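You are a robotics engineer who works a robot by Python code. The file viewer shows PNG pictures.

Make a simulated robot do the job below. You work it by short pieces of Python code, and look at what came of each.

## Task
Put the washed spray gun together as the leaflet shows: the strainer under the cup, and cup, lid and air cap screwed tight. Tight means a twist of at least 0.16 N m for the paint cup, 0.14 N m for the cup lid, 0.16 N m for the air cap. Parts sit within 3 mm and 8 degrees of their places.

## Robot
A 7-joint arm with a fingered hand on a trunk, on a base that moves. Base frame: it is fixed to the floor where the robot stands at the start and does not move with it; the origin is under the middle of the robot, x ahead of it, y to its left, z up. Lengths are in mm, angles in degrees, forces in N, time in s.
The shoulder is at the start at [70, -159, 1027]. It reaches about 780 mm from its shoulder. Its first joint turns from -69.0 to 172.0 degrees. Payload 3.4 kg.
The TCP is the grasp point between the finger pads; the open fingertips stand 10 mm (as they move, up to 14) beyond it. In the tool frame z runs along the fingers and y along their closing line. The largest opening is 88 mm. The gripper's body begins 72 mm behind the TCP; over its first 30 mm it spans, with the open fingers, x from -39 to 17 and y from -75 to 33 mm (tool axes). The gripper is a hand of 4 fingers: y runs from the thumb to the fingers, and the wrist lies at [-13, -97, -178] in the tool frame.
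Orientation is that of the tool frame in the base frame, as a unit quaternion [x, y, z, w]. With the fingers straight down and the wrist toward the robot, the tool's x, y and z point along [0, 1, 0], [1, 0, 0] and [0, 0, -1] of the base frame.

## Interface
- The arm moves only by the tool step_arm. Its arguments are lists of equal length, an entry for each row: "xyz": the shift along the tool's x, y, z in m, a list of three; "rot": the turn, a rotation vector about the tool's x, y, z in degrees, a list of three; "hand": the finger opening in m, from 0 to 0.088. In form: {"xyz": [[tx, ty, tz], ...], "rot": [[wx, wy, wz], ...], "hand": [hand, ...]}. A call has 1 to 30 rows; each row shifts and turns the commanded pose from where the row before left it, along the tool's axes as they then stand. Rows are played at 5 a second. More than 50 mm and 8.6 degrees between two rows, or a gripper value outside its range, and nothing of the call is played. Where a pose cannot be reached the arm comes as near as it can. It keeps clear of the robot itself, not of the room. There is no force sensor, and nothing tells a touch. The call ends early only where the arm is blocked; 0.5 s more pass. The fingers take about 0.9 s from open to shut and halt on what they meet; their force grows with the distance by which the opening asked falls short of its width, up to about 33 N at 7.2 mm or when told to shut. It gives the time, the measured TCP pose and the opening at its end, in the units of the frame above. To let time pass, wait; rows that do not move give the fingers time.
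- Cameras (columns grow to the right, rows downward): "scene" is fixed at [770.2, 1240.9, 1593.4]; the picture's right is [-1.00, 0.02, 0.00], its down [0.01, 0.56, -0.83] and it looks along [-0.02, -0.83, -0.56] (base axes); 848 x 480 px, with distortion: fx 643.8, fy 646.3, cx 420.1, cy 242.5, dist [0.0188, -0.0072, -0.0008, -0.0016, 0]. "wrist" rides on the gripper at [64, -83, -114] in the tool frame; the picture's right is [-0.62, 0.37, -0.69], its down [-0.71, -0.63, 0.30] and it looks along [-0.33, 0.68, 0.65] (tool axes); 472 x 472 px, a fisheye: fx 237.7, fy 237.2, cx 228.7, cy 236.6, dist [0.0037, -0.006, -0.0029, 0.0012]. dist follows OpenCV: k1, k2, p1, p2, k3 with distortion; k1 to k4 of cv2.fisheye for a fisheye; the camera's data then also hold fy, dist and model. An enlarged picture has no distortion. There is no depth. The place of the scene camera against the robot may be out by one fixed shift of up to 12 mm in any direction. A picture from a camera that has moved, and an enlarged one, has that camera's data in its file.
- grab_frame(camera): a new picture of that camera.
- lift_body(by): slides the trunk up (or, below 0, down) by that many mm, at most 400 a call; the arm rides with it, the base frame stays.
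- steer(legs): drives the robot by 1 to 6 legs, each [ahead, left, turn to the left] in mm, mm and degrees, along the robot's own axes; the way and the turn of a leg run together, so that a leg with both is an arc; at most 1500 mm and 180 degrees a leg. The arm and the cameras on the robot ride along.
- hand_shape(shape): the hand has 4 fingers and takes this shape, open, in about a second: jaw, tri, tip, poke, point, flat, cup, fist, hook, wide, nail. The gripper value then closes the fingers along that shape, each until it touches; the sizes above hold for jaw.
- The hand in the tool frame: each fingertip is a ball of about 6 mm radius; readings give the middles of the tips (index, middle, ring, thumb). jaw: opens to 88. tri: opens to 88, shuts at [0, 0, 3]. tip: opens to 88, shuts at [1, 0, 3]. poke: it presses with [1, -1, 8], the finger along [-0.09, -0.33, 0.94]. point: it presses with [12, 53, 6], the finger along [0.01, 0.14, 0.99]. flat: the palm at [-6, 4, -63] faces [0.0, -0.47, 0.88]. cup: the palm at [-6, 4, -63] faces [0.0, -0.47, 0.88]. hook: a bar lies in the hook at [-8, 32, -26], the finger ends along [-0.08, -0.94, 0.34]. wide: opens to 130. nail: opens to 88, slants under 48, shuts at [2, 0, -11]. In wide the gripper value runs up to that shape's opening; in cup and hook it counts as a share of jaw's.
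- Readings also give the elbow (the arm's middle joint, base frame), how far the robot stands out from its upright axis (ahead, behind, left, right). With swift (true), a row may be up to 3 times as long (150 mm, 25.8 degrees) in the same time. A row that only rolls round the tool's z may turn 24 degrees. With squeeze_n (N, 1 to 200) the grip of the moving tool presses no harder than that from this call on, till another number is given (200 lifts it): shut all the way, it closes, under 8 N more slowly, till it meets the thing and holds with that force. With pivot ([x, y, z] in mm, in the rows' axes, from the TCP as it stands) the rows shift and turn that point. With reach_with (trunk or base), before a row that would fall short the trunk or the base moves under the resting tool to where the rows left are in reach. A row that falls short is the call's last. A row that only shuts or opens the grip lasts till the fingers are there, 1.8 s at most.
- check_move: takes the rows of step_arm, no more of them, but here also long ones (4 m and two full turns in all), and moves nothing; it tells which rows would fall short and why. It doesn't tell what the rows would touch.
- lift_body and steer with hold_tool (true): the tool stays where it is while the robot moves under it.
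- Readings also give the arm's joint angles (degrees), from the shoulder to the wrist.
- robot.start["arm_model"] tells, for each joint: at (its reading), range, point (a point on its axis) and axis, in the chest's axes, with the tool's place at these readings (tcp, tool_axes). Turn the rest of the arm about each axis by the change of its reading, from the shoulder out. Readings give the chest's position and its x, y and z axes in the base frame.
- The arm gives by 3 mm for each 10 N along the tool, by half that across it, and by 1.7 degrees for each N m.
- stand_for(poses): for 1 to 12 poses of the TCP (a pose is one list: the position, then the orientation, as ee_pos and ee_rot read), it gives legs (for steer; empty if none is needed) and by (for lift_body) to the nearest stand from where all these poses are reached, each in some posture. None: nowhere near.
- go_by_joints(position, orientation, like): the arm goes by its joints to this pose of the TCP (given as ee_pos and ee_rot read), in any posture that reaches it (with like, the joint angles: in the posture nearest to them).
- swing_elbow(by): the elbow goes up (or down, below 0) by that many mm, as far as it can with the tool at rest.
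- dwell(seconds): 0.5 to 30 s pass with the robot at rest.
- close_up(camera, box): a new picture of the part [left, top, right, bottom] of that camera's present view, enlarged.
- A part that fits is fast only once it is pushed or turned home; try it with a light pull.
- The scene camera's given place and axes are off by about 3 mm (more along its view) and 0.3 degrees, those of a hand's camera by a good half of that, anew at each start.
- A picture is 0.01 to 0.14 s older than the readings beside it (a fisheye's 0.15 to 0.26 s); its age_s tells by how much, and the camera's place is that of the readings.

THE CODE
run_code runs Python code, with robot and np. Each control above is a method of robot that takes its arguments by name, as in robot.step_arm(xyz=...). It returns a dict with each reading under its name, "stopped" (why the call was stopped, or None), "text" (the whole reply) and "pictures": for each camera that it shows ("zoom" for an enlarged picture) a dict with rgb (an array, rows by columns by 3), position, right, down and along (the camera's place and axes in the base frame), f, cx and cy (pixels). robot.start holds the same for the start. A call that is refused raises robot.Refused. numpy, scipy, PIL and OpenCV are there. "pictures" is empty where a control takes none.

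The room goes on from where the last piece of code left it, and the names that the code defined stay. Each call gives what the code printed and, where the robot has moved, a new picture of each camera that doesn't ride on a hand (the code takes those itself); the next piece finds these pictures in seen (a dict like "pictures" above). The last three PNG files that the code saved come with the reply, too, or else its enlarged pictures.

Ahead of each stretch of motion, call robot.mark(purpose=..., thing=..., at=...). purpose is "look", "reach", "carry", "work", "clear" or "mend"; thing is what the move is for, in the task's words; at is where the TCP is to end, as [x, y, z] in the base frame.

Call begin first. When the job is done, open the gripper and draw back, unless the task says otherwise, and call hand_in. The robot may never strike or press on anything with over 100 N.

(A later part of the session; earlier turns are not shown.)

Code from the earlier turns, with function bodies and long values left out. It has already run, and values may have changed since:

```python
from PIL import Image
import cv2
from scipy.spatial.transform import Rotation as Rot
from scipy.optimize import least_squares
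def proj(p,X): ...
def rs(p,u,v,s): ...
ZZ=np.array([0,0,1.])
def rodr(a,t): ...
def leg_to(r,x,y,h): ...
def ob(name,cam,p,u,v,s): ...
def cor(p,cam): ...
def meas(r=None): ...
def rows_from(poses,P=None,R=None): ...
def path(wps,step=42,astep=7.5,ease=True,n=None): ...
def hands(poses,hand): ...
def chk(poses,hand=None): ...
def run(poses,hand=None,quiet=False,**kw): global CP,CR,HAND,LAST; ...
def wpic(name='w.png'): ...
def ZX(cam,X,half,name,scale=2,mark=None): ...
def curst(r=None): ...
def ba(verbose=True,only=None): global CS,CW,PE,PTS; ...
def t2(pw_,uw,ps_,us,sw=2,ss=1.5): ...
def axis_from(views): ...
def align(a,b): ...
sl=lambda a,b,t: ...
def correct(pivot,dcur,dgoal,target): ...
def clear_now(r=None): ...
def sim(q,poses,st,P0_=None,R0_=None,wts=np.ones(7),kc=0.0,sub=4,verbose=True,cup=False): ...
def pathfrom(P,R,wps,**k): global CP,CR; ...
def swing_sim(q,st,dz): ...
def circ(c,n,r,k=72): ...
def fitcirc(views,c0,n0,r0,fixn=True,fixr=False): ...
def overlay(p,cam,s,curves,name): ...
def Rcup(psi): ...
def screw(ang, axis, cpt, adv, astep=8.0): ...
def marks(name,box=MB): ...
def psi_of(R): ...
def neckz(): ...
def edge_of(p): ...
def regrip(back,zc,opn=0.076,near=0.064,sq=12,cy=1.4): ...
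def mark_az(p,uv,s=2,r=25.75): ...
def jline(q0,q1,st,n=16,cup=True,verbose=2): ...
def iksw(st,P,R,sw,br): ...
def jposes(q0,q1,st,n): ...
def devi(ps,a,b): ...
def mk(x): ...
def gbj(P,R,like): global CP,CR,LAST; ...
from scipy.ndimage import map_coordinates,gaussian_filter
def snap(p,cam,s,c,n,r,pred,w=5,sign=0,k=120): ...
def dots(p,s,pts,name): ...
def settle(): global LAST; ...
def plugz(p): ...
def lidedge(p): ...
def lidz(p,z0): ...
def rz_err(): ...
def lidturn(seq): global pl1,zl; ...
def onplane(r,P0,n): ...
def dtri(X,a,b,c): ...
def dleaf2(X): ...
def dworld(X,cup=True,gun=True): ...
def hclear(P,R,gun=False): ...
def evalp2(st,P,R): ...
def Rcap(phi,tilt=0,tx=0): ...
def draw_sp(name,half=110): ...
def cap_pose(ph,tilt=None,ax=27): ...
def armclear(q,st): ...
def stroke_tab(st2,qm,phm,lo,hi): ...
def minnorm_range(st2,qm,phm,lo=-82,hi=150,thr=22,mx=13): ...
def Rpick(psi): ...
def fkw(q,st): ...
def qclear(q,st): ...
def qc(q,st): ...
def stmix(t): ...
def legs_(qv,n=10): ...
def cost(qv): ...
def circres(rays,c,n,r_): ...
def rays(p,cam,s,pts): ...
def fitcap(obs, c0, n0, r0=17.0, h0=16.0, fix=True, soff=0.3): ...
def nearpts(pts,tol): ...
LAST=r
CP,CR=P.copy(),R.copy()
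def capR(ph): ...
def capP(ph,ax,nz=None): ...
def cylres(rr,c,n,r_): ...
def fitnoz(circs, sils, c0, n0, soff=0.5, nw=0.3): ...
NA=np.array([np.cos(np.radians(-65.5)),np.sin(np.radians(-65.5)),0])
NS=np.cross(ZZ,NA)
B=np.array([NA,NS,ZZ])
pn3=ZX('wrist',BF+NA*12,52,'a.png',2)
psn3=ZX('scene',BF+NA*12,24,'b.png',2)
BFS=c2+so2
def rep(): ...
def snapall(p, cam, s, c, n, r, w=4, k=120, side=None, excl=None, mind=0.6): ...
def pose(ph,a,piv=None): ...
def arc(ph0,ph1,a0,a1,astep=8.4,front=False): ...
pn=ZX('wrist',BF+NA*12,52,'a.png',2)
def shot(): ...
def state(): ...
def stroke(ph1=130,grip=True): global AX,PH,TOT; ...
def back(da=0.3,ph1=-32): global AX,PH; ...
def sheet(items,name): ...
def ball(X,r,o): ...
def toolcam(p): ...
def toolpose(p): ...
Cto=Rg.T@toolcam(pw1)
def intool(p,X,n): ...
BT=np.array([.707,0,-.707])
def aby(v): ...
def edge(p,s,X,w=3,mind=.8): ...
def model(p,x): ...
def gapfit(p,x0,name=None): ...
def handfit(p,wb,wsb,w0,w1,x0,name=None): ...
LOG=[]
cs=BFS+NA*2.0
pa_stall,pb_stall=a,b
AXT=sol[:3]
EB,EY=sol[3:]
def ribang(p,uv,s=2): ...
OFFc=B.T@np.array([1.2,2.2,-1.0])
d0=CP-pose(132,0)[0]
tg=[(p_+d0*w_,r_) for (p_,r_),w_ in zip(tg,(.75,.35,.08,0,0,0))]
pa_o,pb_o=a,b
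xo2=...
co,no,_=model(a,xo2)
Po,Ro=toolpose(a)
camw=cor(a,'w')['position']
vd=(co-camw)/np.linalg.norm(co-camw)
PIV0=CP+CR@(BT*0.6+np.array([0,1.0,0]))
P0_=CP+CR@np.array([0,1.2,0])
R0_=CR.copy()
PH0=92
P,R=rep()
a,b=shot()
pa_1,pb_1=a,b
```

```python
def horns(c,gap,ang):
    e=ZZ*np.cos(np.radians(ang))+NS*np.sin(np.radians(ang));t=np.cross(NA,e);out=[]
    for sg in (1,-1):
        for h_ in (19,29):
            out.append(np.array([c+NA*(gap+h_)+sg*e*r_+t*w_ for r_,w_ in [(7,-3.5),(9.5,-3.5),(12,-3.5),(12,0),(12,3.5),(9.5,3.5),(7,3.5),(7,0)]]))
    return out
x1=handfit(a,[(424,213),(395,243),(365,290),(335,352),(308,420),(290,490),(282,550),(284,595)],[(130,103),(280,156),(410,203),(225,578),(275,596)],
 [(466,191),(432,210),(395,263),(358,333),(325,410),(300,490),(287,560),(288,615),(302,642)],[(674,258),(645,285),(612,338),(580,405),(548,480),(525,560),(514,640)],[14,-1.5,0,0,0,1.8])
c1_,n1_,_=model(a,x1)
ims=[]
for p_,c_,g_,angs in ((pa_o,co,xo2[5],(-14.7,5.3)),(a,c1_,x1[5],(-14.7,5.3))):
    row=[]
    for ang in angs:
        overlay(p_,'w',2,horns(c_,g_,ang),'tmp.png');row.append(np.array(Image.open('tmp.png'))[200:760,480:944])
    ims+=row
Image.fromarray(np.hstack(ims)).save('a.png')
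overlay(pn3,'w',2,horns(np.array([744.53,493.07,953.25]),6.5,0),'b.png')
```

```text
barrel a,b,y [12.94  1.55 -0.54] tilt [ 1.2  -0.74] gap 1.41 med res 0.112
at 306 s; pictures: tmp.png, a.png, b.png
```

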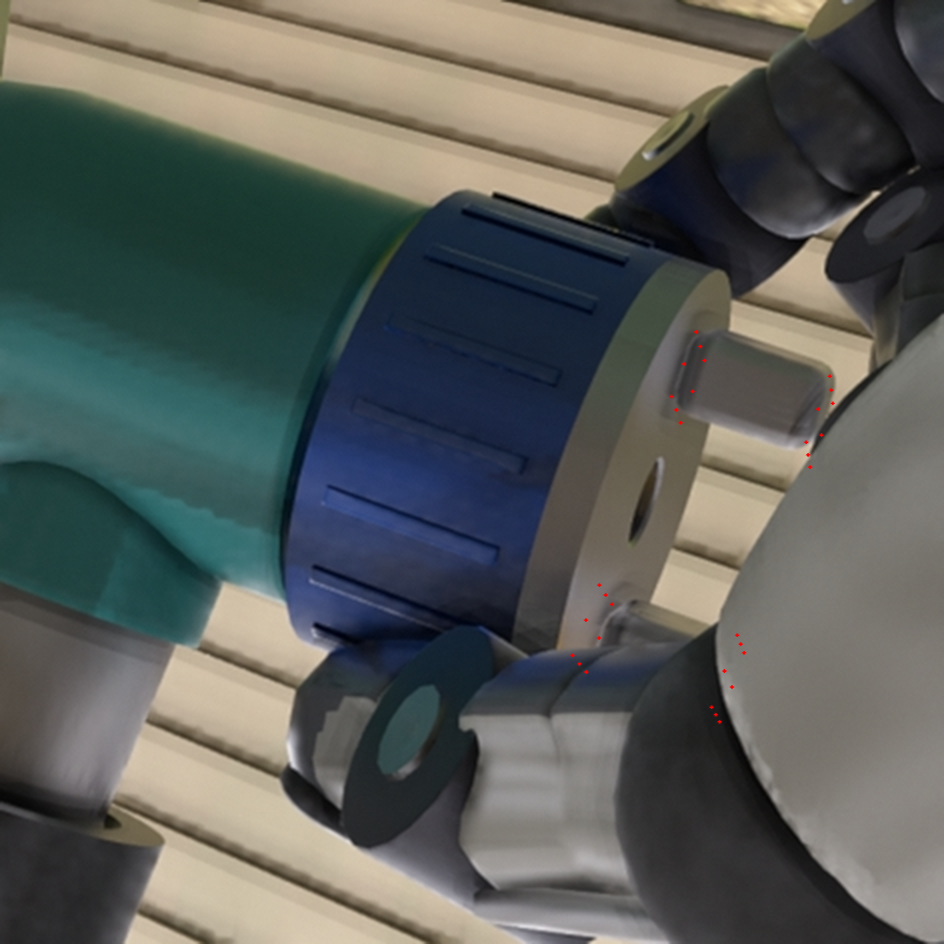

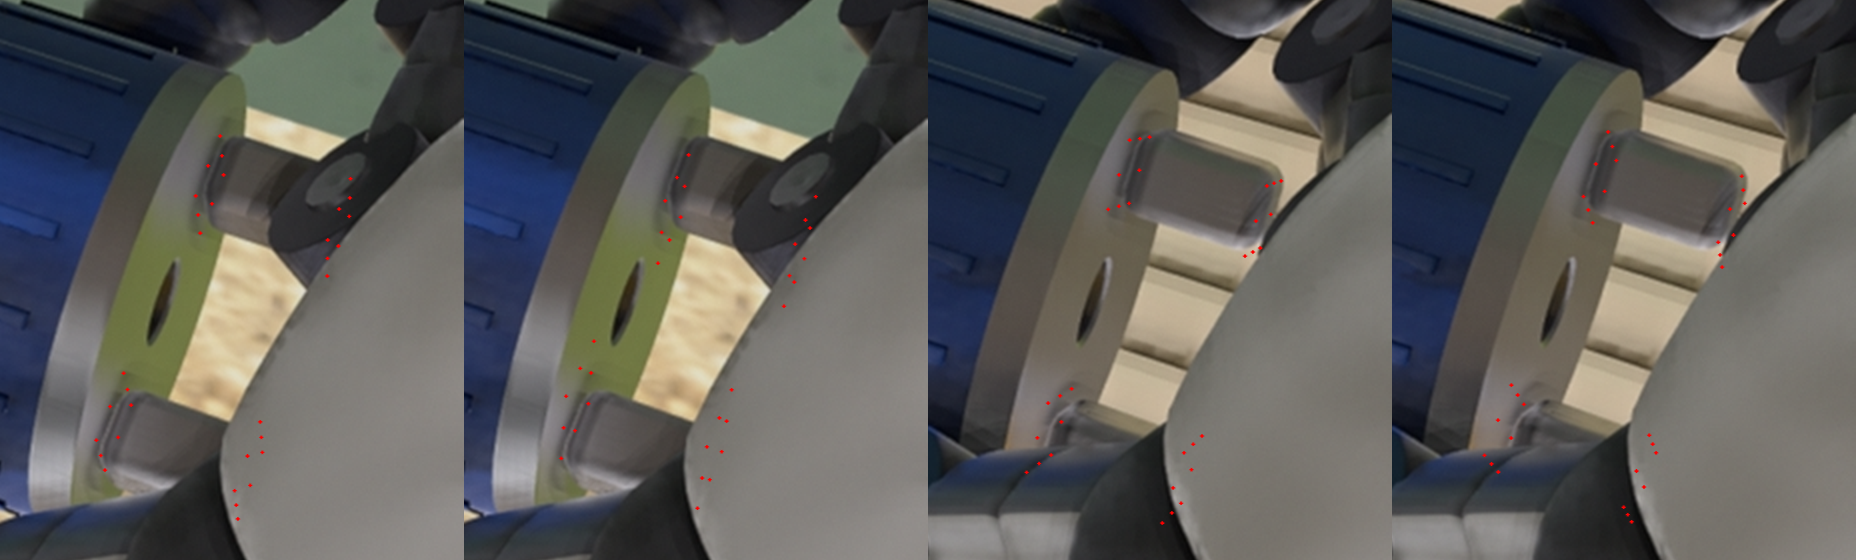

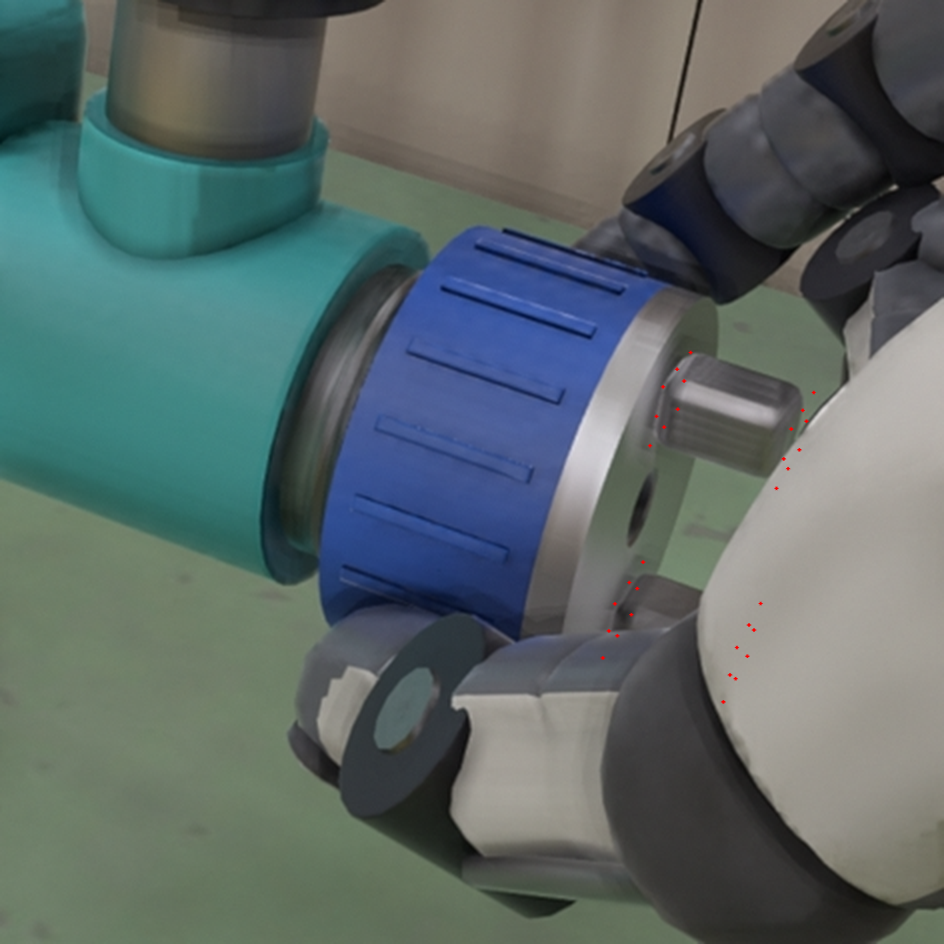

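```python
def ribshift(p0,p1):
    # turn of the ribs between two scene close-ups, by unrolling the ring
    th=np.arange(30,95,.25);ax_=np.arange(4.5,11,.5)
    def strip(p):
        X=BFS+ax_[:,None,None]*NA+17.3*(np.cos(np.radians(th))[None,:,None]*ZZ+np.sin(np.radians(th))[None,:,None]*NS);uv=proj(cor(p,'s'),X.reshape(-1,3))
        g=map_coordinates(p['rgb'].astype(float).sum(2),[uv[:,1],uv[:,0]],order=3).reshape(len(ax_),-1).mean(0);g=g/gaussian_filter(g,20)-1;return g
    g0,g1=strip(p0),strip(p1);k=np.arange(-38,39);cc_=[np.corrcoef(g0[40:-40],g1[40+j:len(th)-40+j])[0,1] for j in k];j=int(np.argmax(cc_));return k[j]*.25,round(cc_[j],2)
print('before',ribshift(pb_o,pb_1))
robot.mark(purpose="work",thing="air cap",at=[float(x) for x in pose(133,0)[0].round()])
P0_=P0_+R0_@BT*1.2
run([(CP,CR)]+[pose(p_,-0.1) for p_ in (123,126.5,130,133)],hand=0.0,squeeze_n=27);PH=133
a,b=shot();pa_2,pb_2=a,b;state()
Pp_,Rp_=toolpose(a);print('settled',B@(Pp_-CP),np.degrees(B@Rot.from_matrix(Rp_@CR.T).as_rotvec()))
pf_2=robot.grab_frame(camera='wrist')['pictures']['wrist']
print('ribs',ribshift(pb_1,pb_2))
Image.fromarray(a['rgb']).resize((944,944),Image.LANCZOS).save('a.png')
overlay(b,'s',2,[circ(cs,NA,17),circ(cs+NA*16,NA,17)],'b.png')
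```

```text
before (np.float64(0.0), np.float64(0.97))
t 307.3 pos [744.9 479.  959.6] err [-2.95 -0.95  5.85] rot err [ 0.17 -0.17  0.24] w 21.2 q [91.9, 25.8, 17.6, 64.9, 47.5, -89.8, 61.1] elbow [878.5, 255.5, 1187.6] chest z 1205.0  {"joints allow a turn about the tool's z of": [30.0, -190.0]}
  TOT 1137 PH 133 t 307.3 off [-0.35 -3.08  5.85] rot err [0.22 0.08 0.24] index [-0.6 16.7  2.8] thumb [ -1.9 -18.9   1.8] w 21.2 q [ 92.  26.  18.  65.  48. -90.  61.]
settled [-0.2  -3.65  6.96] [0.25 0.16 0.34]
ribs (np.float64(7.25), np.float64(0.8))
at 307 s; pictures: scene, tmp.png, a.png, b.png
```

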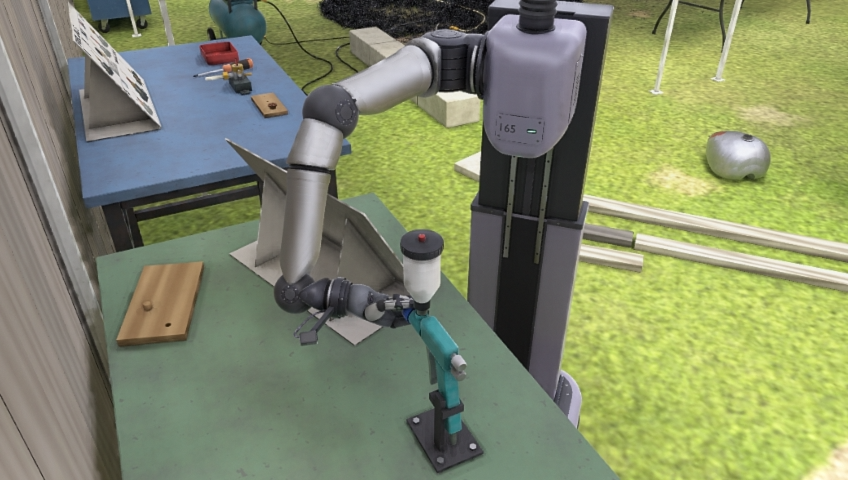

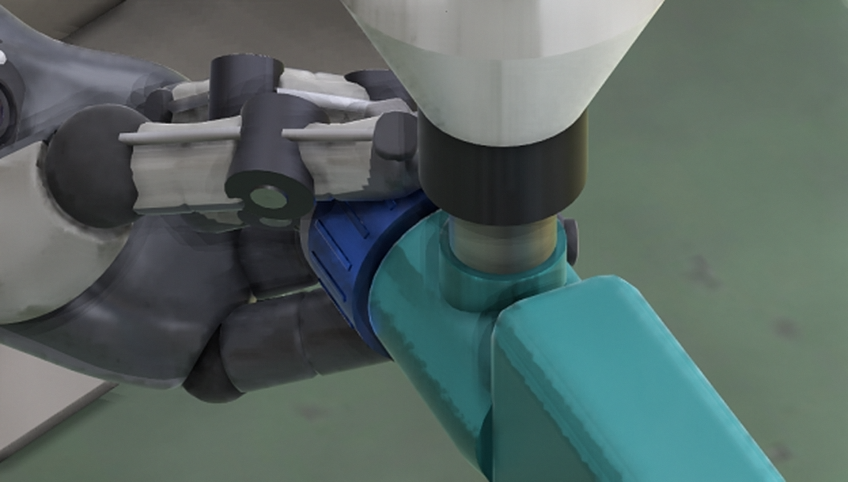

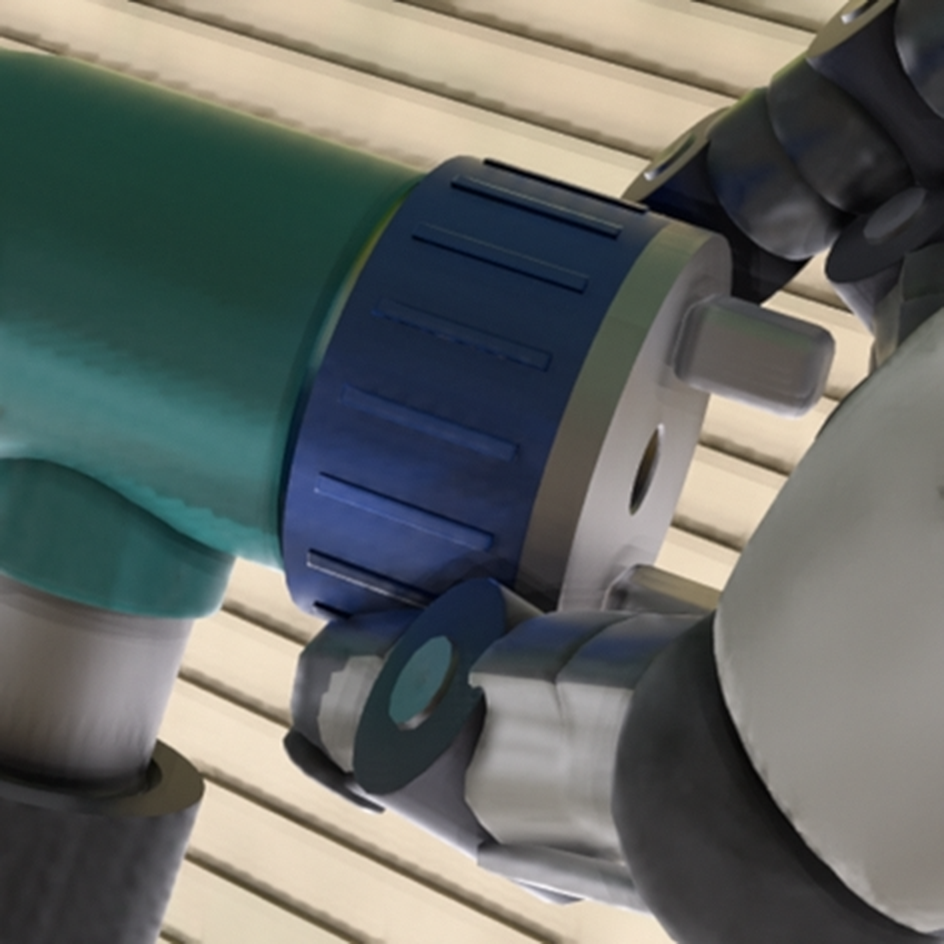

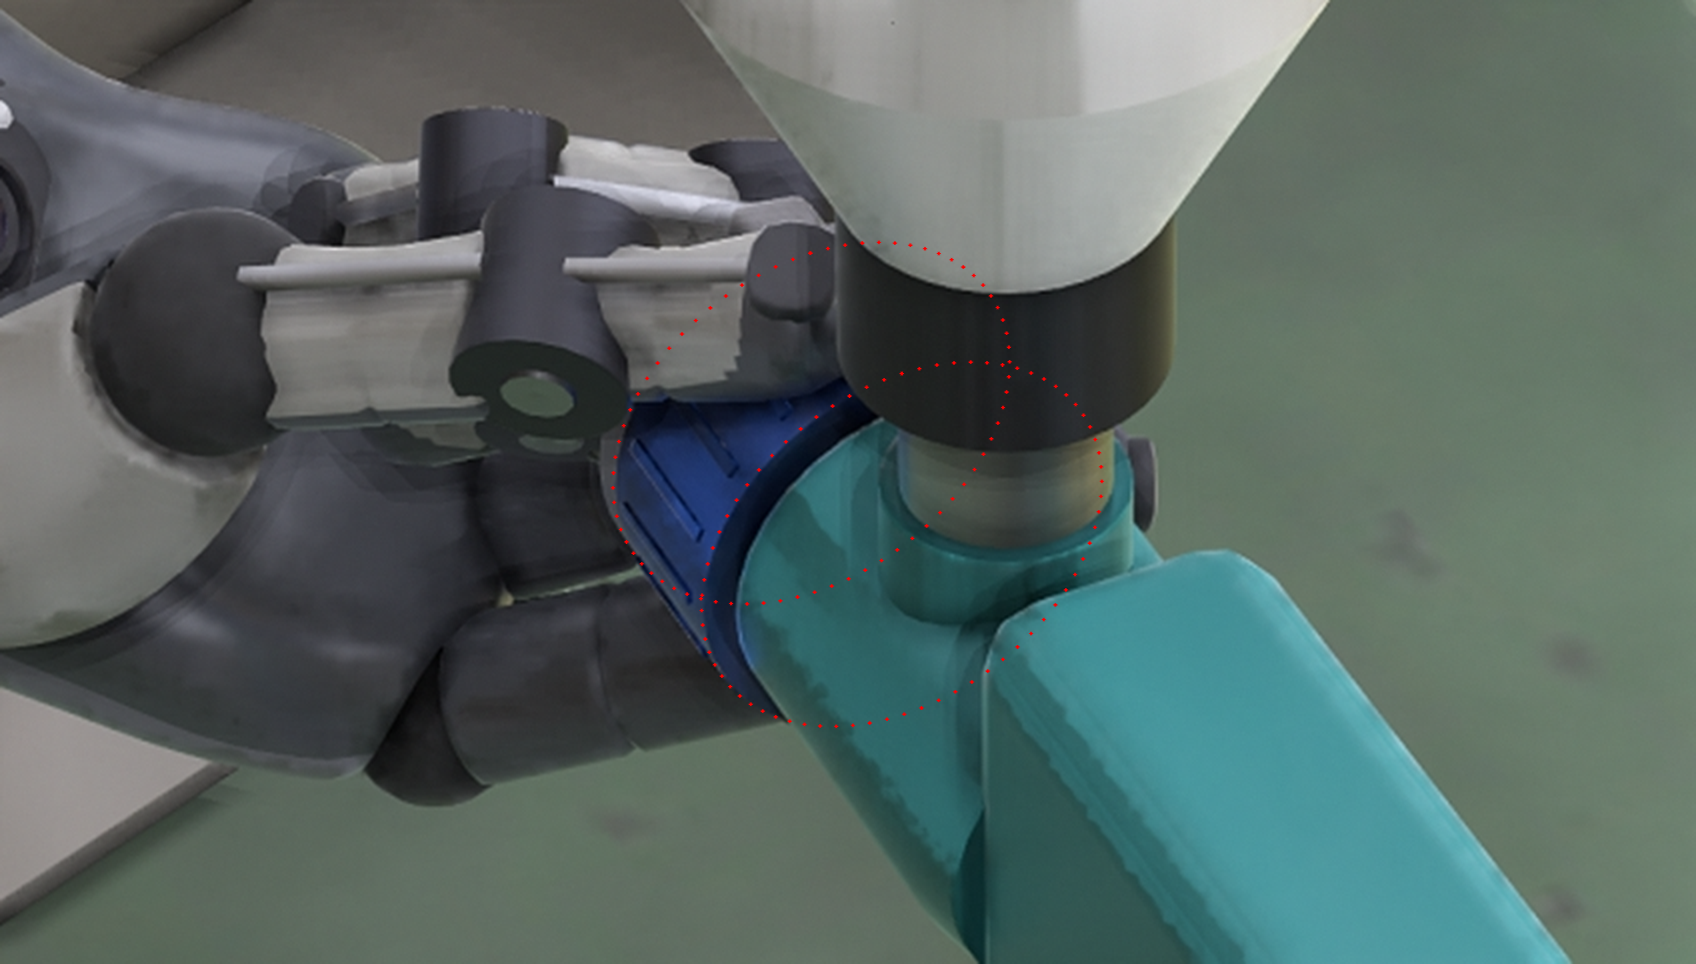

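```python
robot.mark(purpose="reach",thing="air cap",at=[float(x) for x in CP.round()])
run([(CP,CR)],hand=0.042)
P,R=rep()
a,b=shot();pa_3,pb_3=a,b
pf_3=robot.grab_frame(camera='wrist')['pictures']['wrist']
print('ribs',ribshift(pb_2,pb_3),'axis in tool by readings + camera error',aby(R.T@(AXT-P))+[0,EB,EY])
Image.fromarray(np.hstack([pf_2['rgb'],pf_3['rgb']])).resize((1888,944),Image.LANCZOS).save('c.png')
Image.fromarray(a['rgb']).resize((944,944),Image.LANCZOS).save('a.png')
overlay(b,'s',2,[circ(cs,NA,17),circ(cs+NA*16,NA,17)],'b.png')
```

```text
t 308.7 pos [749.6 479.  954.3] err [ 1.75 -0.95  0.55] rot err [-0.05  0.01  0.27] w 43.5 q [91.1, 25.8, 17.6, 63.8, 47.4, -90.3, 61.3] elbow [880.0, 256.7, 1181.8] chest z 1204.5  {"joints allow a turn about the tool's z of": [30.0, -190.0]}
PH 133 off [1.91 1.17 0.55] rot err [ 0.17 -0.05  0.17] tips [0.8, 27.6, 3.2] [-0.6, -27.8, 1.9] 43.2
ribs (np.float64(0.0), np.float64(0.9)) axis in tool by readings + camera error [15.37 -3.3  -1.81]
at 309 s; pictures: scene, c.png, a.png, b.png
```

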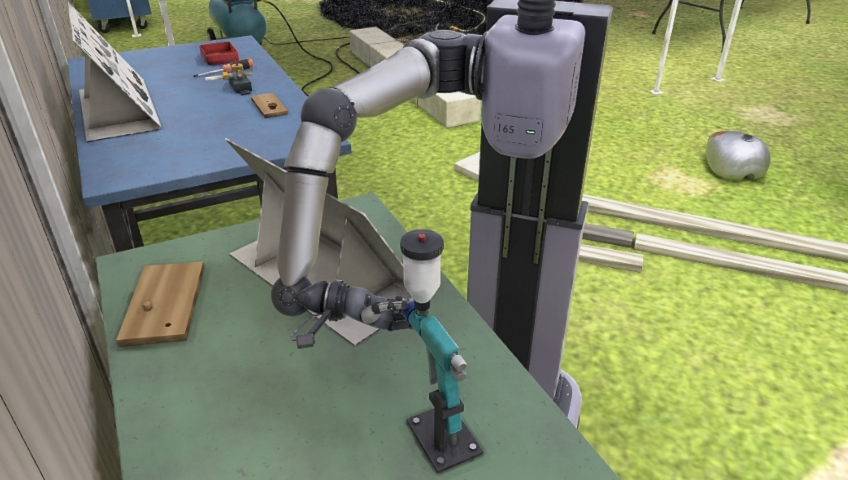

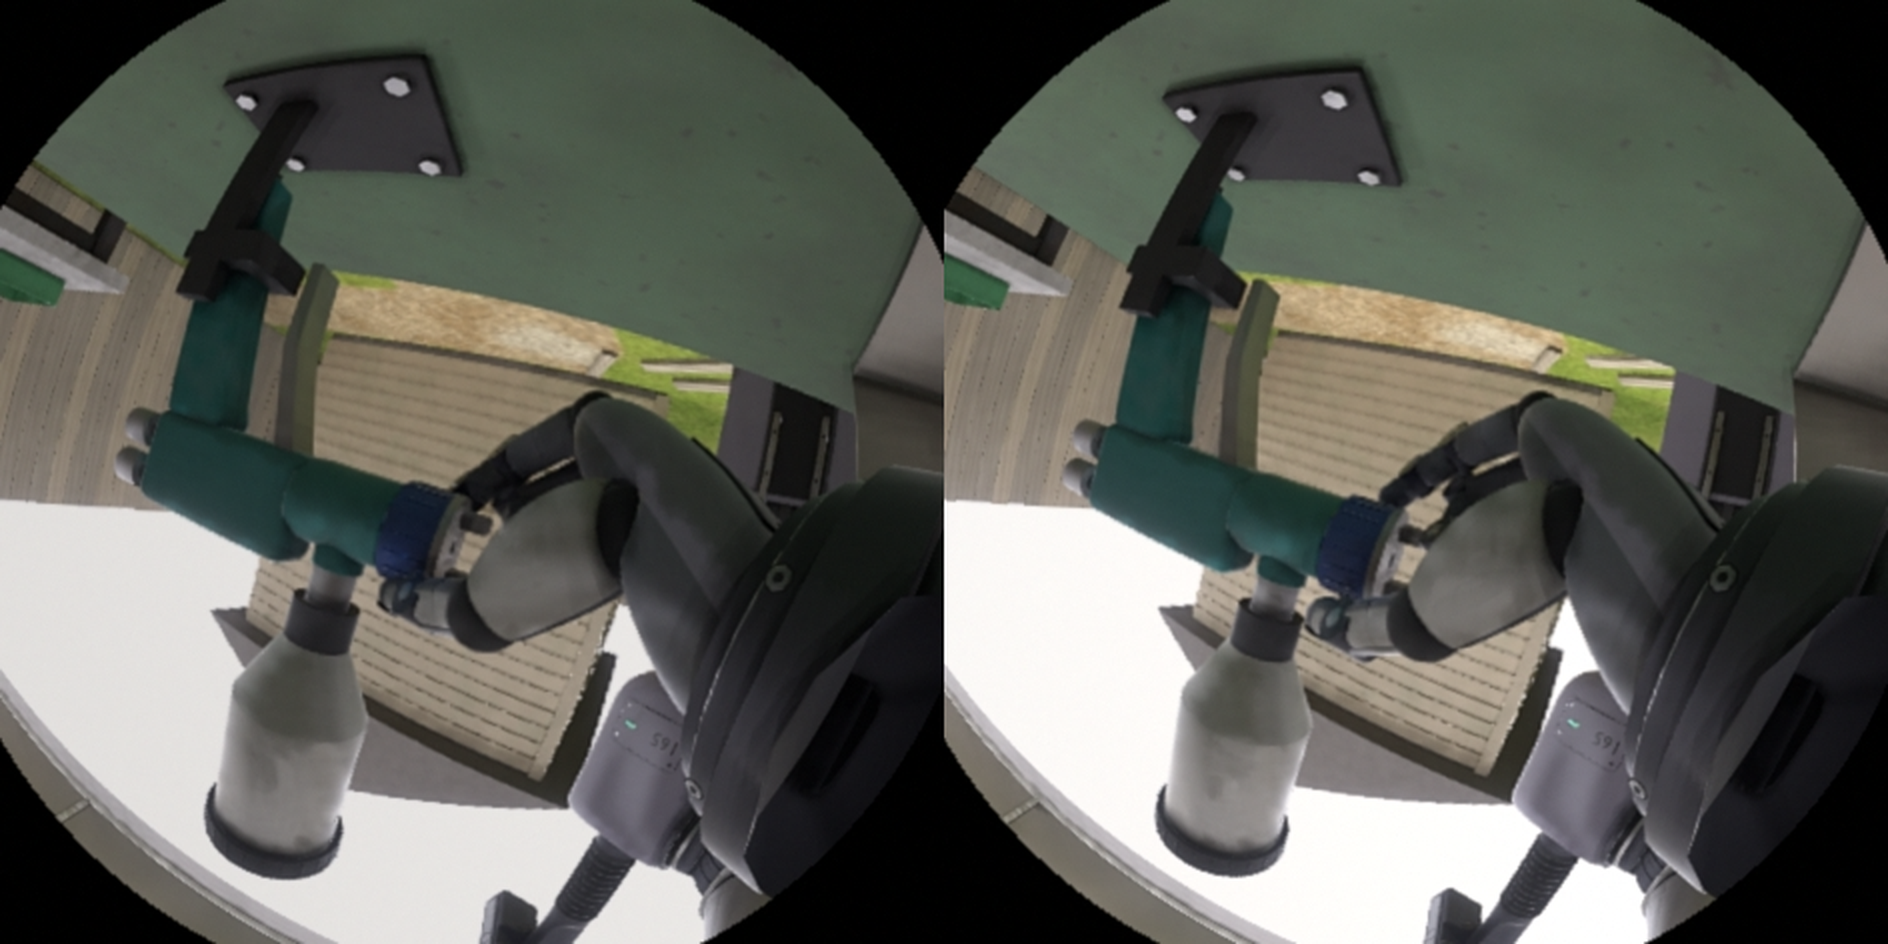

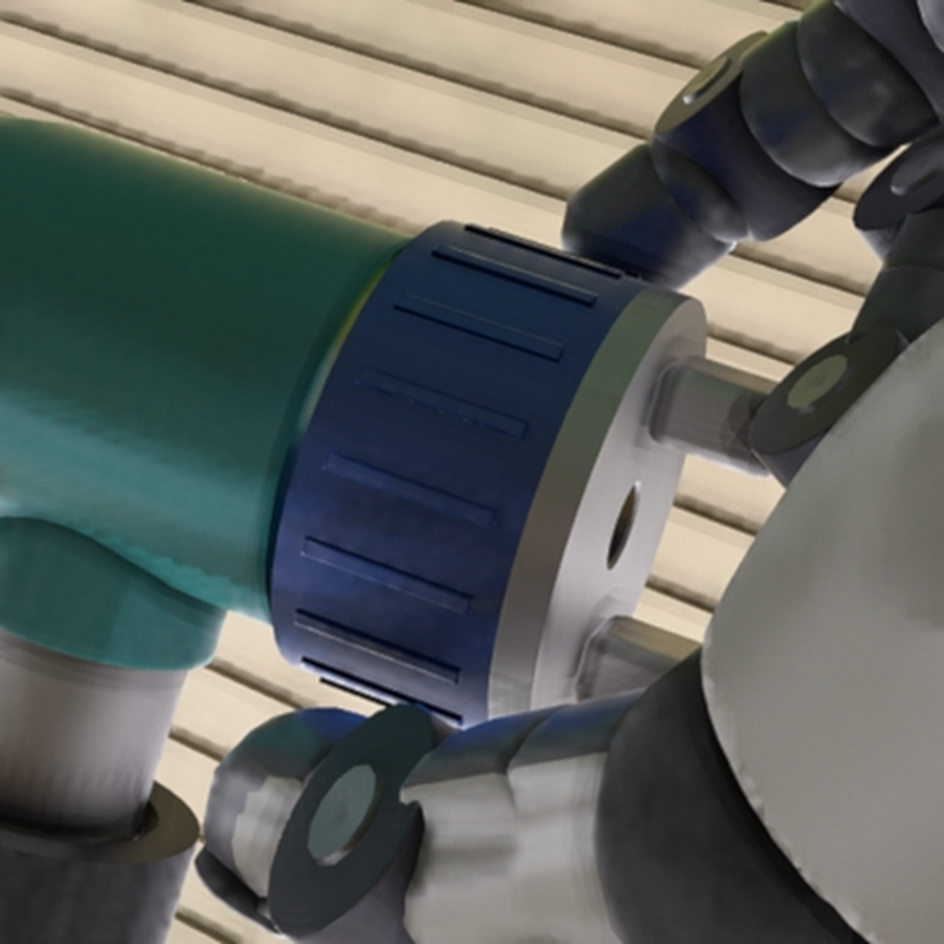

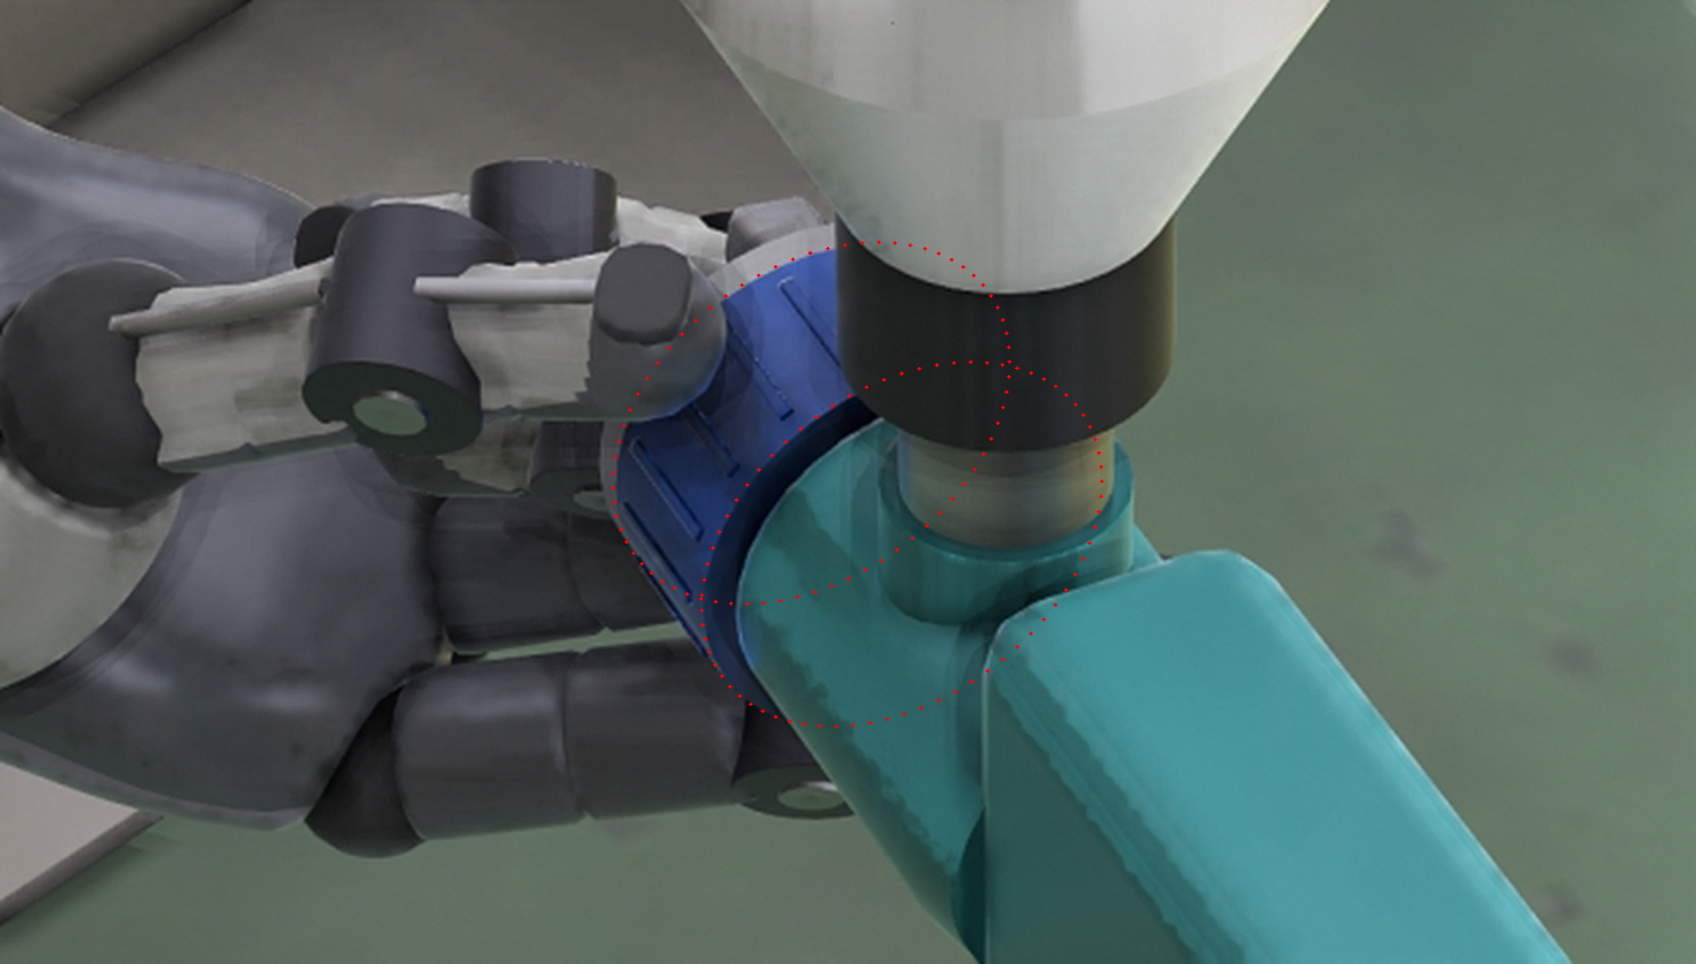

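```python
def camrot(p0,p1,polys,D=4500,name=None):
    g0=cv2.cvtColor(p0['rgb'],cv2.COLOR_RGB2GRAY);g1=cv2.cvtColor(p1['rgb'],cv2.COLOR_RGB2GRAY)
    m=np.zeros(g0.shape,np.uint8)
    for pl in polys: cv2.fillPoly(m,[np.round(np.array(pl)/2).astype(np.int32)],1)
    f=lambda g:(lambda h:h/(gaussian_filter(np.abs(h),8)+2))(gaussian_filter(g.astype(float),.8)-gaussian_filter(g.astype(float),4))
    h0,h1=f(g0),f(g1);v,u=np.nonzero(m)
    d=np.array([rs(p0,a_,b_,1)[1] for a_,b_ in zip(u,v)]);X=p0['position']+d*D
    def res(w):
        Rr=Rot.from_rotvec(B.T@np.radians(w)).as_matrix();q=dict(p0);q['position']=p1['position']
        for k in('right','down','along'): q[k]=Rr@p0[k]
        uv=proj(q,X);return map_coordinates(h1,[uv[:,1],uv[:,0]],order=1,mode='nearest')-h0[v,u]
    s=least_squares(res,np.zeros(3),diff_step=None,x_scale=.1,loss='soft_l1',f_scale=.3,jac='3-point');return s.x,np.std(s.fun),np.std(res(np.zeros(3)))
far=[[(345,295),(590,345),(570,385),(470,455),(420,465),(335,445)],[(15,330),(150,320),(140,390),(100,490),(15,490)],[(380,665),(480,675),(580,640),(590,700),(545,790),(385,770)],[(620,350),(715,375),(705,430),(640,400)]]
w,s1_,s0_=camrot(pf_2,pf_3,far);print('free minus loaded (deg about NA,NS,Z)',w,s1_,s0_,'torque',-w[0]/1.7)
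w,s1_,s0_=camrot(pa_2,pa_3,[[(220,5),(760,5),(640,130),(500,130)],[(230,660),(260,660),(260,800),(330,900),(330,935),(225,935)]]);print('zoom',w,s1_,s0_)
```

```text
free minus loaded (deg about NA,NS,Z) [-0.6  -0.15 -0.08] 0.2749046225251732 0.9584032553335985 torque 0.3546038751345544
zoom [ 0.03 -0.13  0.2 ] 1.3061178526995902 1.3473983246882741
at 309 s; pictures: none, as the robot has not moved
```

```python
def Rcmd(ph): return rodr(-NA,np.radians(ph-PH0))@R0_
def cmdcam(p,ph,w=0):
    C=rodr(NA,np.radians(w))@Rcmd(ph)@Cto;q=dict(p);q['right'],q['down'],q['along']=C.T;return q
def hp(p):
    g=p['rgb'].astype(float).mean(2);return gaussian_filter(g,1)-gaussian_filter(g,8)
ref=cmdcam(pa_3,133);m=np.zeros((472,472),np.uint8);cv2.fillPoly(m,[np.array([(230,30),(640,30),(600,120),(440,120)])//2],1);v,u=np.nonzero(m[::2,::2]);v*=2;u*=2
X=ref['position']+np.array([rs(ref,a_,b_,1)[1] for a_,b_ in zip(u,v)])*4500;h0=hp(pa_3)[v,u]
for nm,p,ph in (('first stroke, no twist',pn,130),('end 970, no twist',LOG[1][2],132),('first stall',pa_stall,132),('last tightening',pa_2,133)):
    h=hp(p);out=[]
    ws=np.arange(-.9,1.1,.02)
    for w in ws:
        uv=proj(cmdcam(p,ph,w),X);ok_=(uv[:,1]>3)&(uv[:,0]>3)&(uv[:,0]<468)
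        out.append(np.corrcoef(h0[ok_],map_coordinates(h,[uv[ok_,1],uv[ok_,0]],order=1))[0,1] if ok_.sum()>100 else -1)
    j=int(np.argmax(out));print(nm,'lag deg',round(ws[j],2),'corr',round(out[j],2),'-> N m',round(ws[j]/1.7,2),'axis in tool',aby(toolpose(p)[1].T@(AXT-toolpose(p)[0])))
```

```text
first stroke, no twist lag deg 0.58 corr 0.09 -> N m 0.34 axis in tool [19.05  2.62  0.43]
end 970, no twist lag deg -0.56 corr 0.98 -> N m -0.33 axis in tool [14.36 -4.61  0.31]
first stall lag deg -0.06 corr 0.95 -> N m -0.04 axis in tool [ 13.19 -13.72   2.02]
last tightening lag deg 0.56 corr 0.99 -> N m 0.33 axis in tool [13.25  7.18 -0.08]
at 309 s; pictures: none, as the robot has not moved
```

```python
x3=handfit(pa_3,[(410,243),(382,270),(350,318),(320,380),(295,450),(278,520),(270,580),(272,618)],[(130,135),(280,190),(395,234),(232,609),(265,621)],
 [(450,222),(418,240),(380,292),(342,362),(310,440),(287,520),(273,590),(273,640),(285,660)],[(652,288),(622,312),(590,362),(556,430),(525,510),(502,590),(490,670),(489,715)],[15,-3,0,0,0,1.6])
c3_,n3_,_=model(pa_3,x3)
hole=onplane(*rs(cor(pa_3,'w'),624,527,2),c3_+NA*(x3[5]+19),NA) if False else None
ims=[]
for ang in (-16,-9.5,-3):
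    overlay(pb_3,'s',2,[h_ for h_ in horns(BFS,1.75,ang)[:2]],'tmp.png');ims.append(np.array(Image.open('tmp.png'))[150:330,680:880])
row1=np.hstack(ims);ims=[]
for ang in (-6.5,0,6.5):
    overlay(psn3,'s',2,[h_ for h_ in horns(BFS,6.4,ang)[:2]],'tmp.png');ims.append(np.array(Image.open('tmp.png'))[120:300,640:840])
Image.fromarray(np.vstack([row1,np.hstack(ims)])).resize((1800,1080),Image.LANCZOS).save('a.png')
print([ribang(pb_3,u) for u in [(787,417),(732,474),(697,538),(785,281)]])
```

```text
barrel a,b,y [14.31 -2.65 -0.27] tilt [ 0.58 -0.61] gap 1.33 med res 0.152
[(30.8, 3.4), (51.0, 3.6), (71.1, 3.7), (10.7, 15.7)]
at 309 s; pictures: tmp.png, a.png
```

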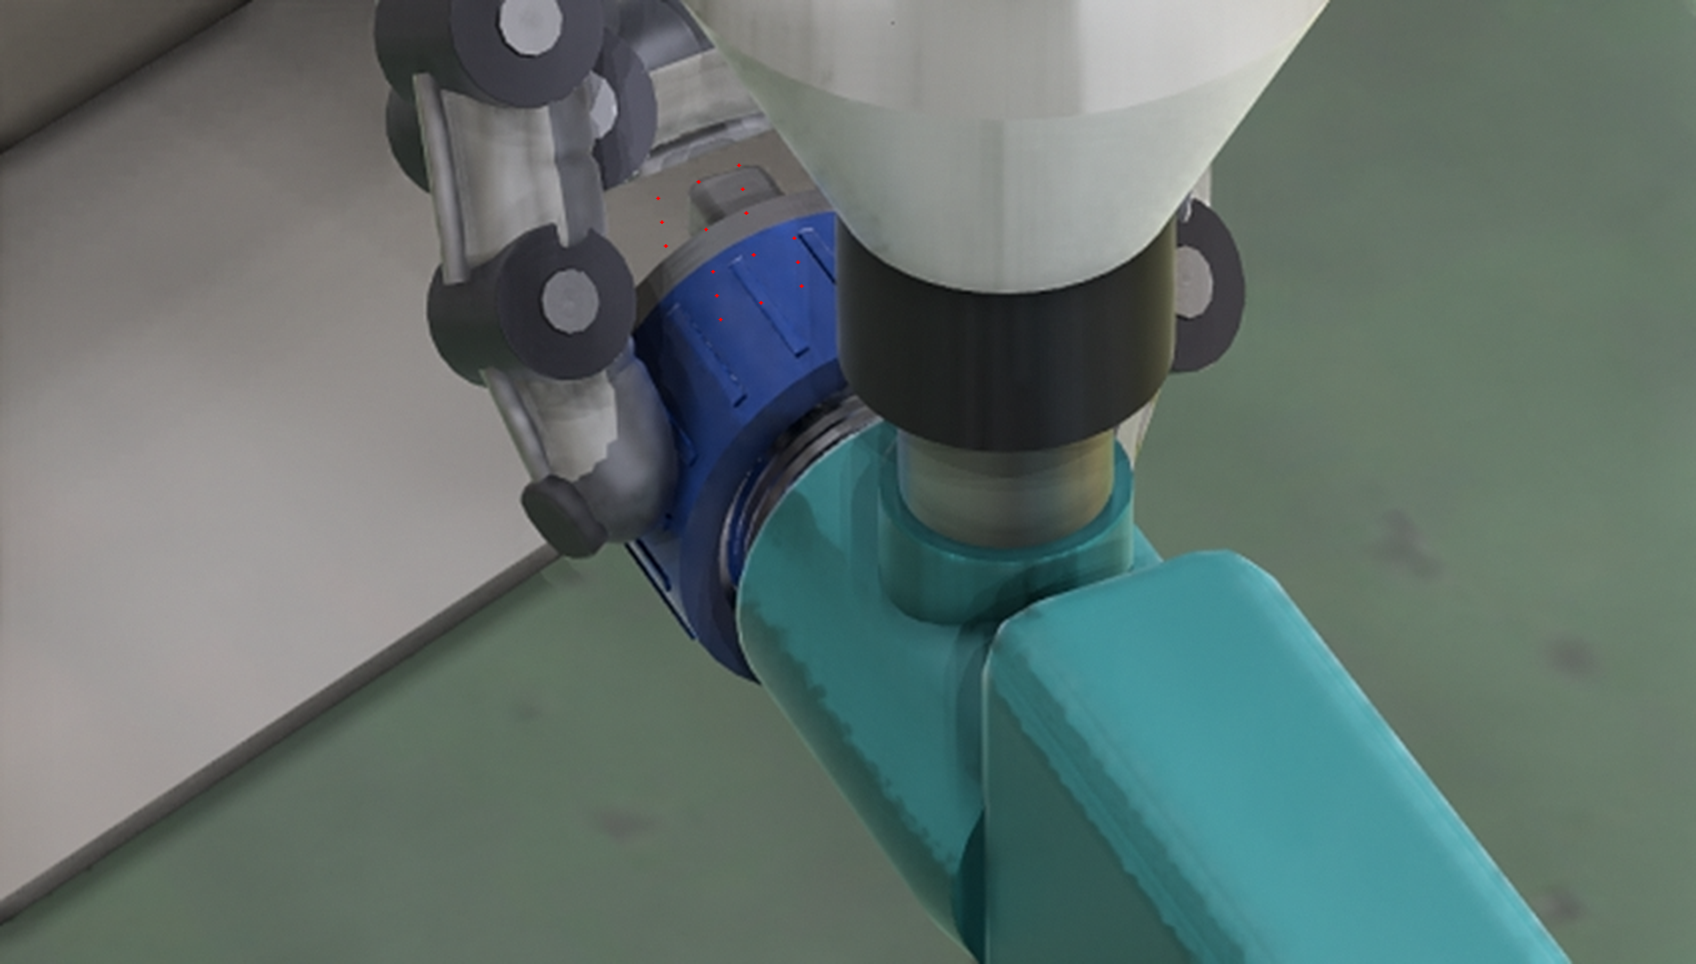

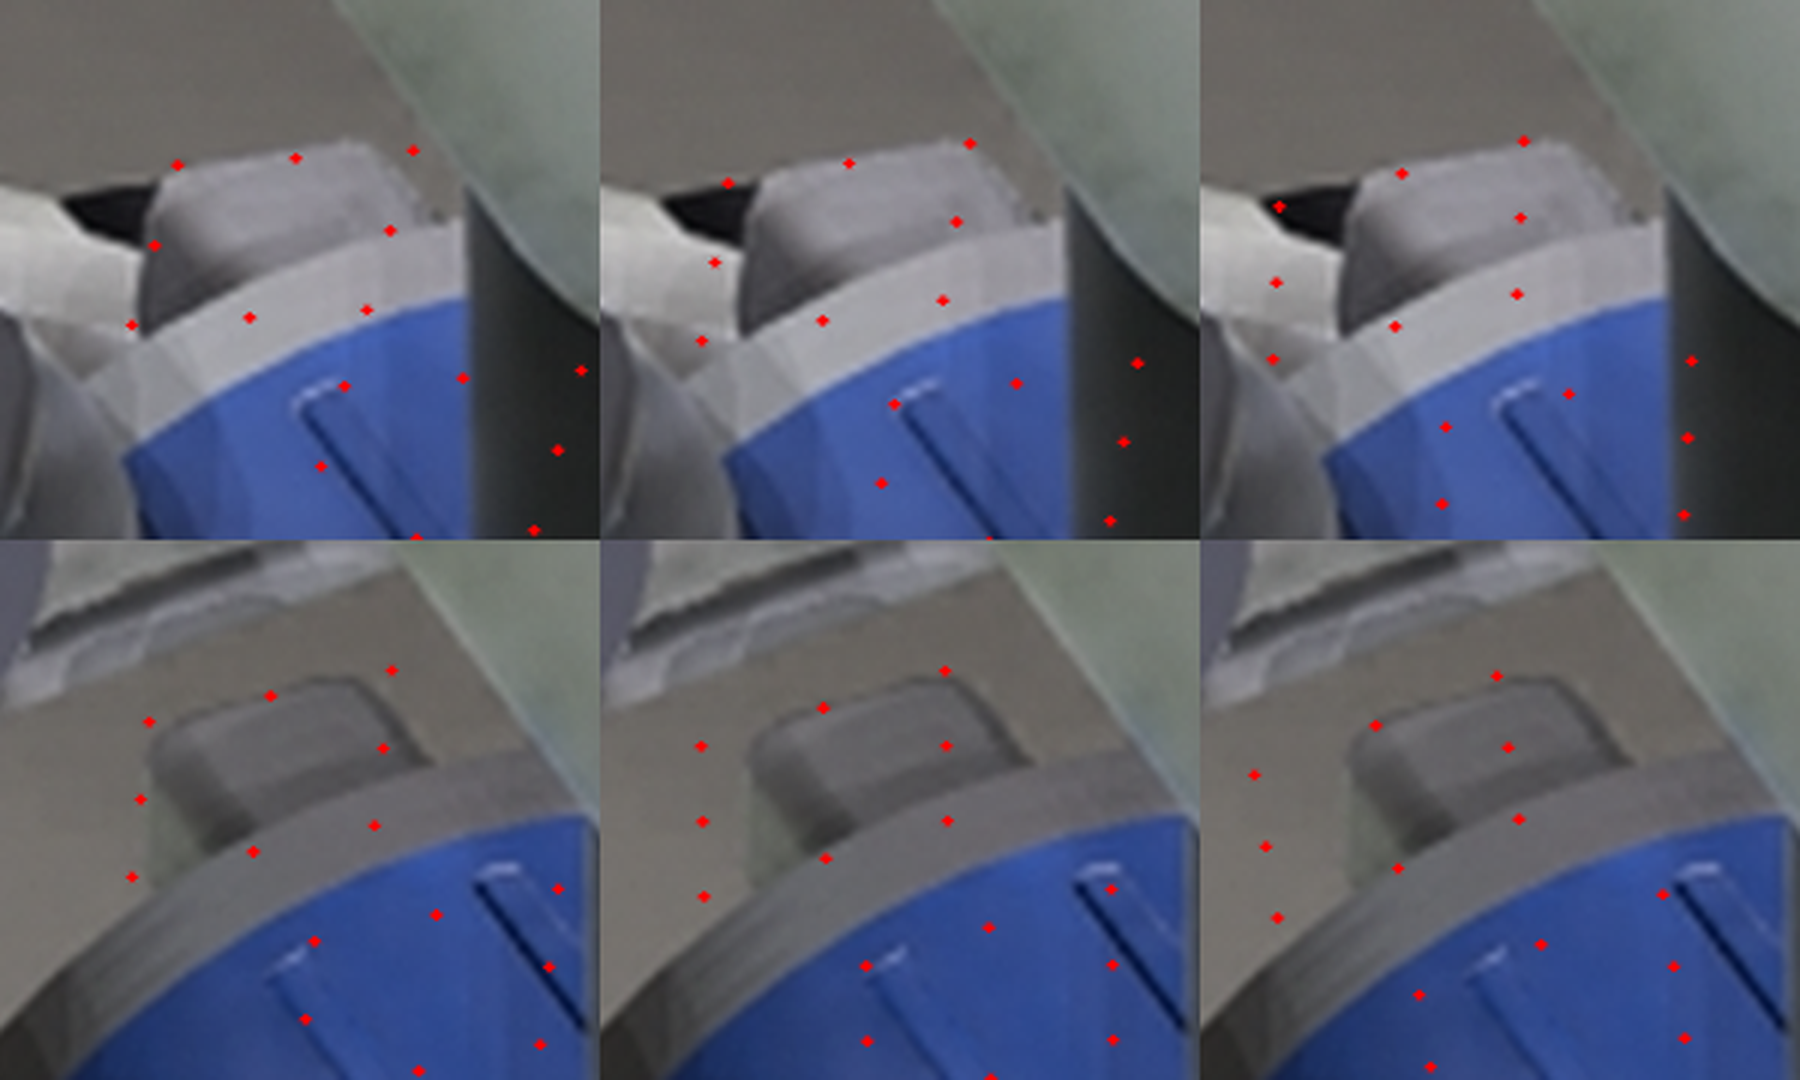

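```python
m=np.zeros((472,472),np.uint8);cv2.fillPoly(m,[np.array([(130,20),(700,20),(620,130),(560,190),(440,190)])//2],1);v,u=np.nonzero(m[::2,::2]);v*=2;u*=2
fr=cmdcam(pf_3,133);hF=gaussian_filter(pf_3['rgb'].astype(float).mean(2),.5)-gaussian_filter(pf_3['rgb'].astype(float).mean(2),3)
for nm,p,ph in (('15 N try',pa_1,120),('27 N',pa_2,133),('free',pa_3,133),('end 970',LOG[1][2],132),('first stall',pa_stall,132)):
    g=p['rgb'].astype(float).mean(2);h=(gaussian_filter(g,3)-gaussian_filter(g,14))[v,u];ws=np.arange(-2.5,2.5,.02);out=[]
    q=cmdcam(p,ph);d=np.array([rs(q,a_,b_,1)[1] for a_,b_ in zip(u,v)])
    for w in ws:
        uv=proj(fr,q['position']+4500*d@rodr(NA,np.radians(w)).T);out.append(np.corrcoef(h,map_coordinates(hF,[uv[:,1],uv[:,0]],order=3))[0,1])
    out=np.array(out);pk=[(round(ws[j],2),round(out[j],2)) for j in range(1,len(ws)-1) if out[j]>out[j-1] and out[j]>out[j+1]]
    print(nm,[(float(x),float(y)) for x,y in pk],'reading',np.degrees(B@Rot.from_matrix(toolpose(p)[1]@Rcmd(ph).T).as_rotvec()))
```

```text
15 N try [(-2.28, 0.87), (-0.2, 0.78), (2.14, 0.58)] reading [0.14 0.27 0.12]
27 N [(-1.68, 0.67), (0.62, 0.7)] reading [0.25 0.16 0.34]
free [(-2.38, 0.31), (0.06, 0.8), (2.22, 0.92)] reading [ 0.07 -0.01  0.05]
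end 970 [(-0.5, 0.82), (1.68, 0.94)] reading [-0.01  0.02  0.08]
first stall [(-2.16, 0.54), (0.0, 0.9), (2.18, 0.93)] reading [ 0.31 -0.25 -0.34]
at 309 s; pictures: none, as the robot has not moved
```

```python
PIV0=CP+CR@(BT*-0.45+np.array([0,-0.8,0]));P0_=CP+CR@(BT*1.8);R0_=CR.copy();PH0=133
robot.mark(purpose="reach",thing="air cap",at=[float(x) for x in pose(102,-1.6)[0].round()])
run([pose(129,0),pose(121,0),pose(113,0),pose(106,-.3),pose(102,-1.2)],hand=[.042,.042,.042,.042,.038])
print('axis in tool',aby(meas()[1].T@(AXT-meas()[0])))
robot.mark(purpose="work",thing="air cap",at=[float(x) for x in pose(122,-1.3)[0].round()])
run([(CP,CR)]+[pose(p_,-1.3) for p_ in (105,109.5,114,118.5,122)],hand=0.0,squeeze_n=28);PH=122
P,R=rep()
a,b=shot();pa_4,pb_4=a,b;pf_4=robot.grab_frame(camera='wrist')['pictures']['wrist'];q4=LAST['joint angles']
print('ribs',ribshift(pb_3,pb_4),'axis in tool',aby(R.T@(AXT-P)))
Image.fromarray(a['rgb']).resize((944,944),Image.LANCZOS).save('a.png')
overlay(b,'s',2,[circ(cs,NA,17),circ(cs+NA*16,NA,17)],'b.png')
```

```text
t 310.9 pos [750.8 481.3 953.3] err [ 1.4  -0.68 -0.09] rot err [-0.1   0.23 -0.02] w 37.6 q [109.4, 26.0, 10.5, 81.9, 41.2, -63.8, 46.1] elbow [881.7, 247.9, 1260.4] chest z 1204.5  {"joints allow a turn about the tool's z of": [60.0, -180.0]}
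axis in tool [13.46 -2.24 -2.23]
t 313.3 pos [750.5 482.  952.6] err [ 1.64  0.16 -0.17] rot err [-0.2  -0.27  0.22] w 24.6 q [97.3, 26.0, 15.1, 69.1, 44.2, -81.5, 56.3] elbow [882.0, 257.8, 1209.4] chest z 1205.1  {"joints allow a turn about the tool's z of": [40.0, -190.0]}
PH 122 off [ 0.3   1.78 -0.37] rot err [ 0.17 -0.3   0.22] tips [0.0, 17.2, 2.6] [-2.8, -20.9, 2.2] 22.9
ribs (np.float64(0.25), np.float64(0.91)) axis in tool [12.46 -3.47 -2.08]
at 314 s; pictures: scene, tmp.png, a.png, b.png
```

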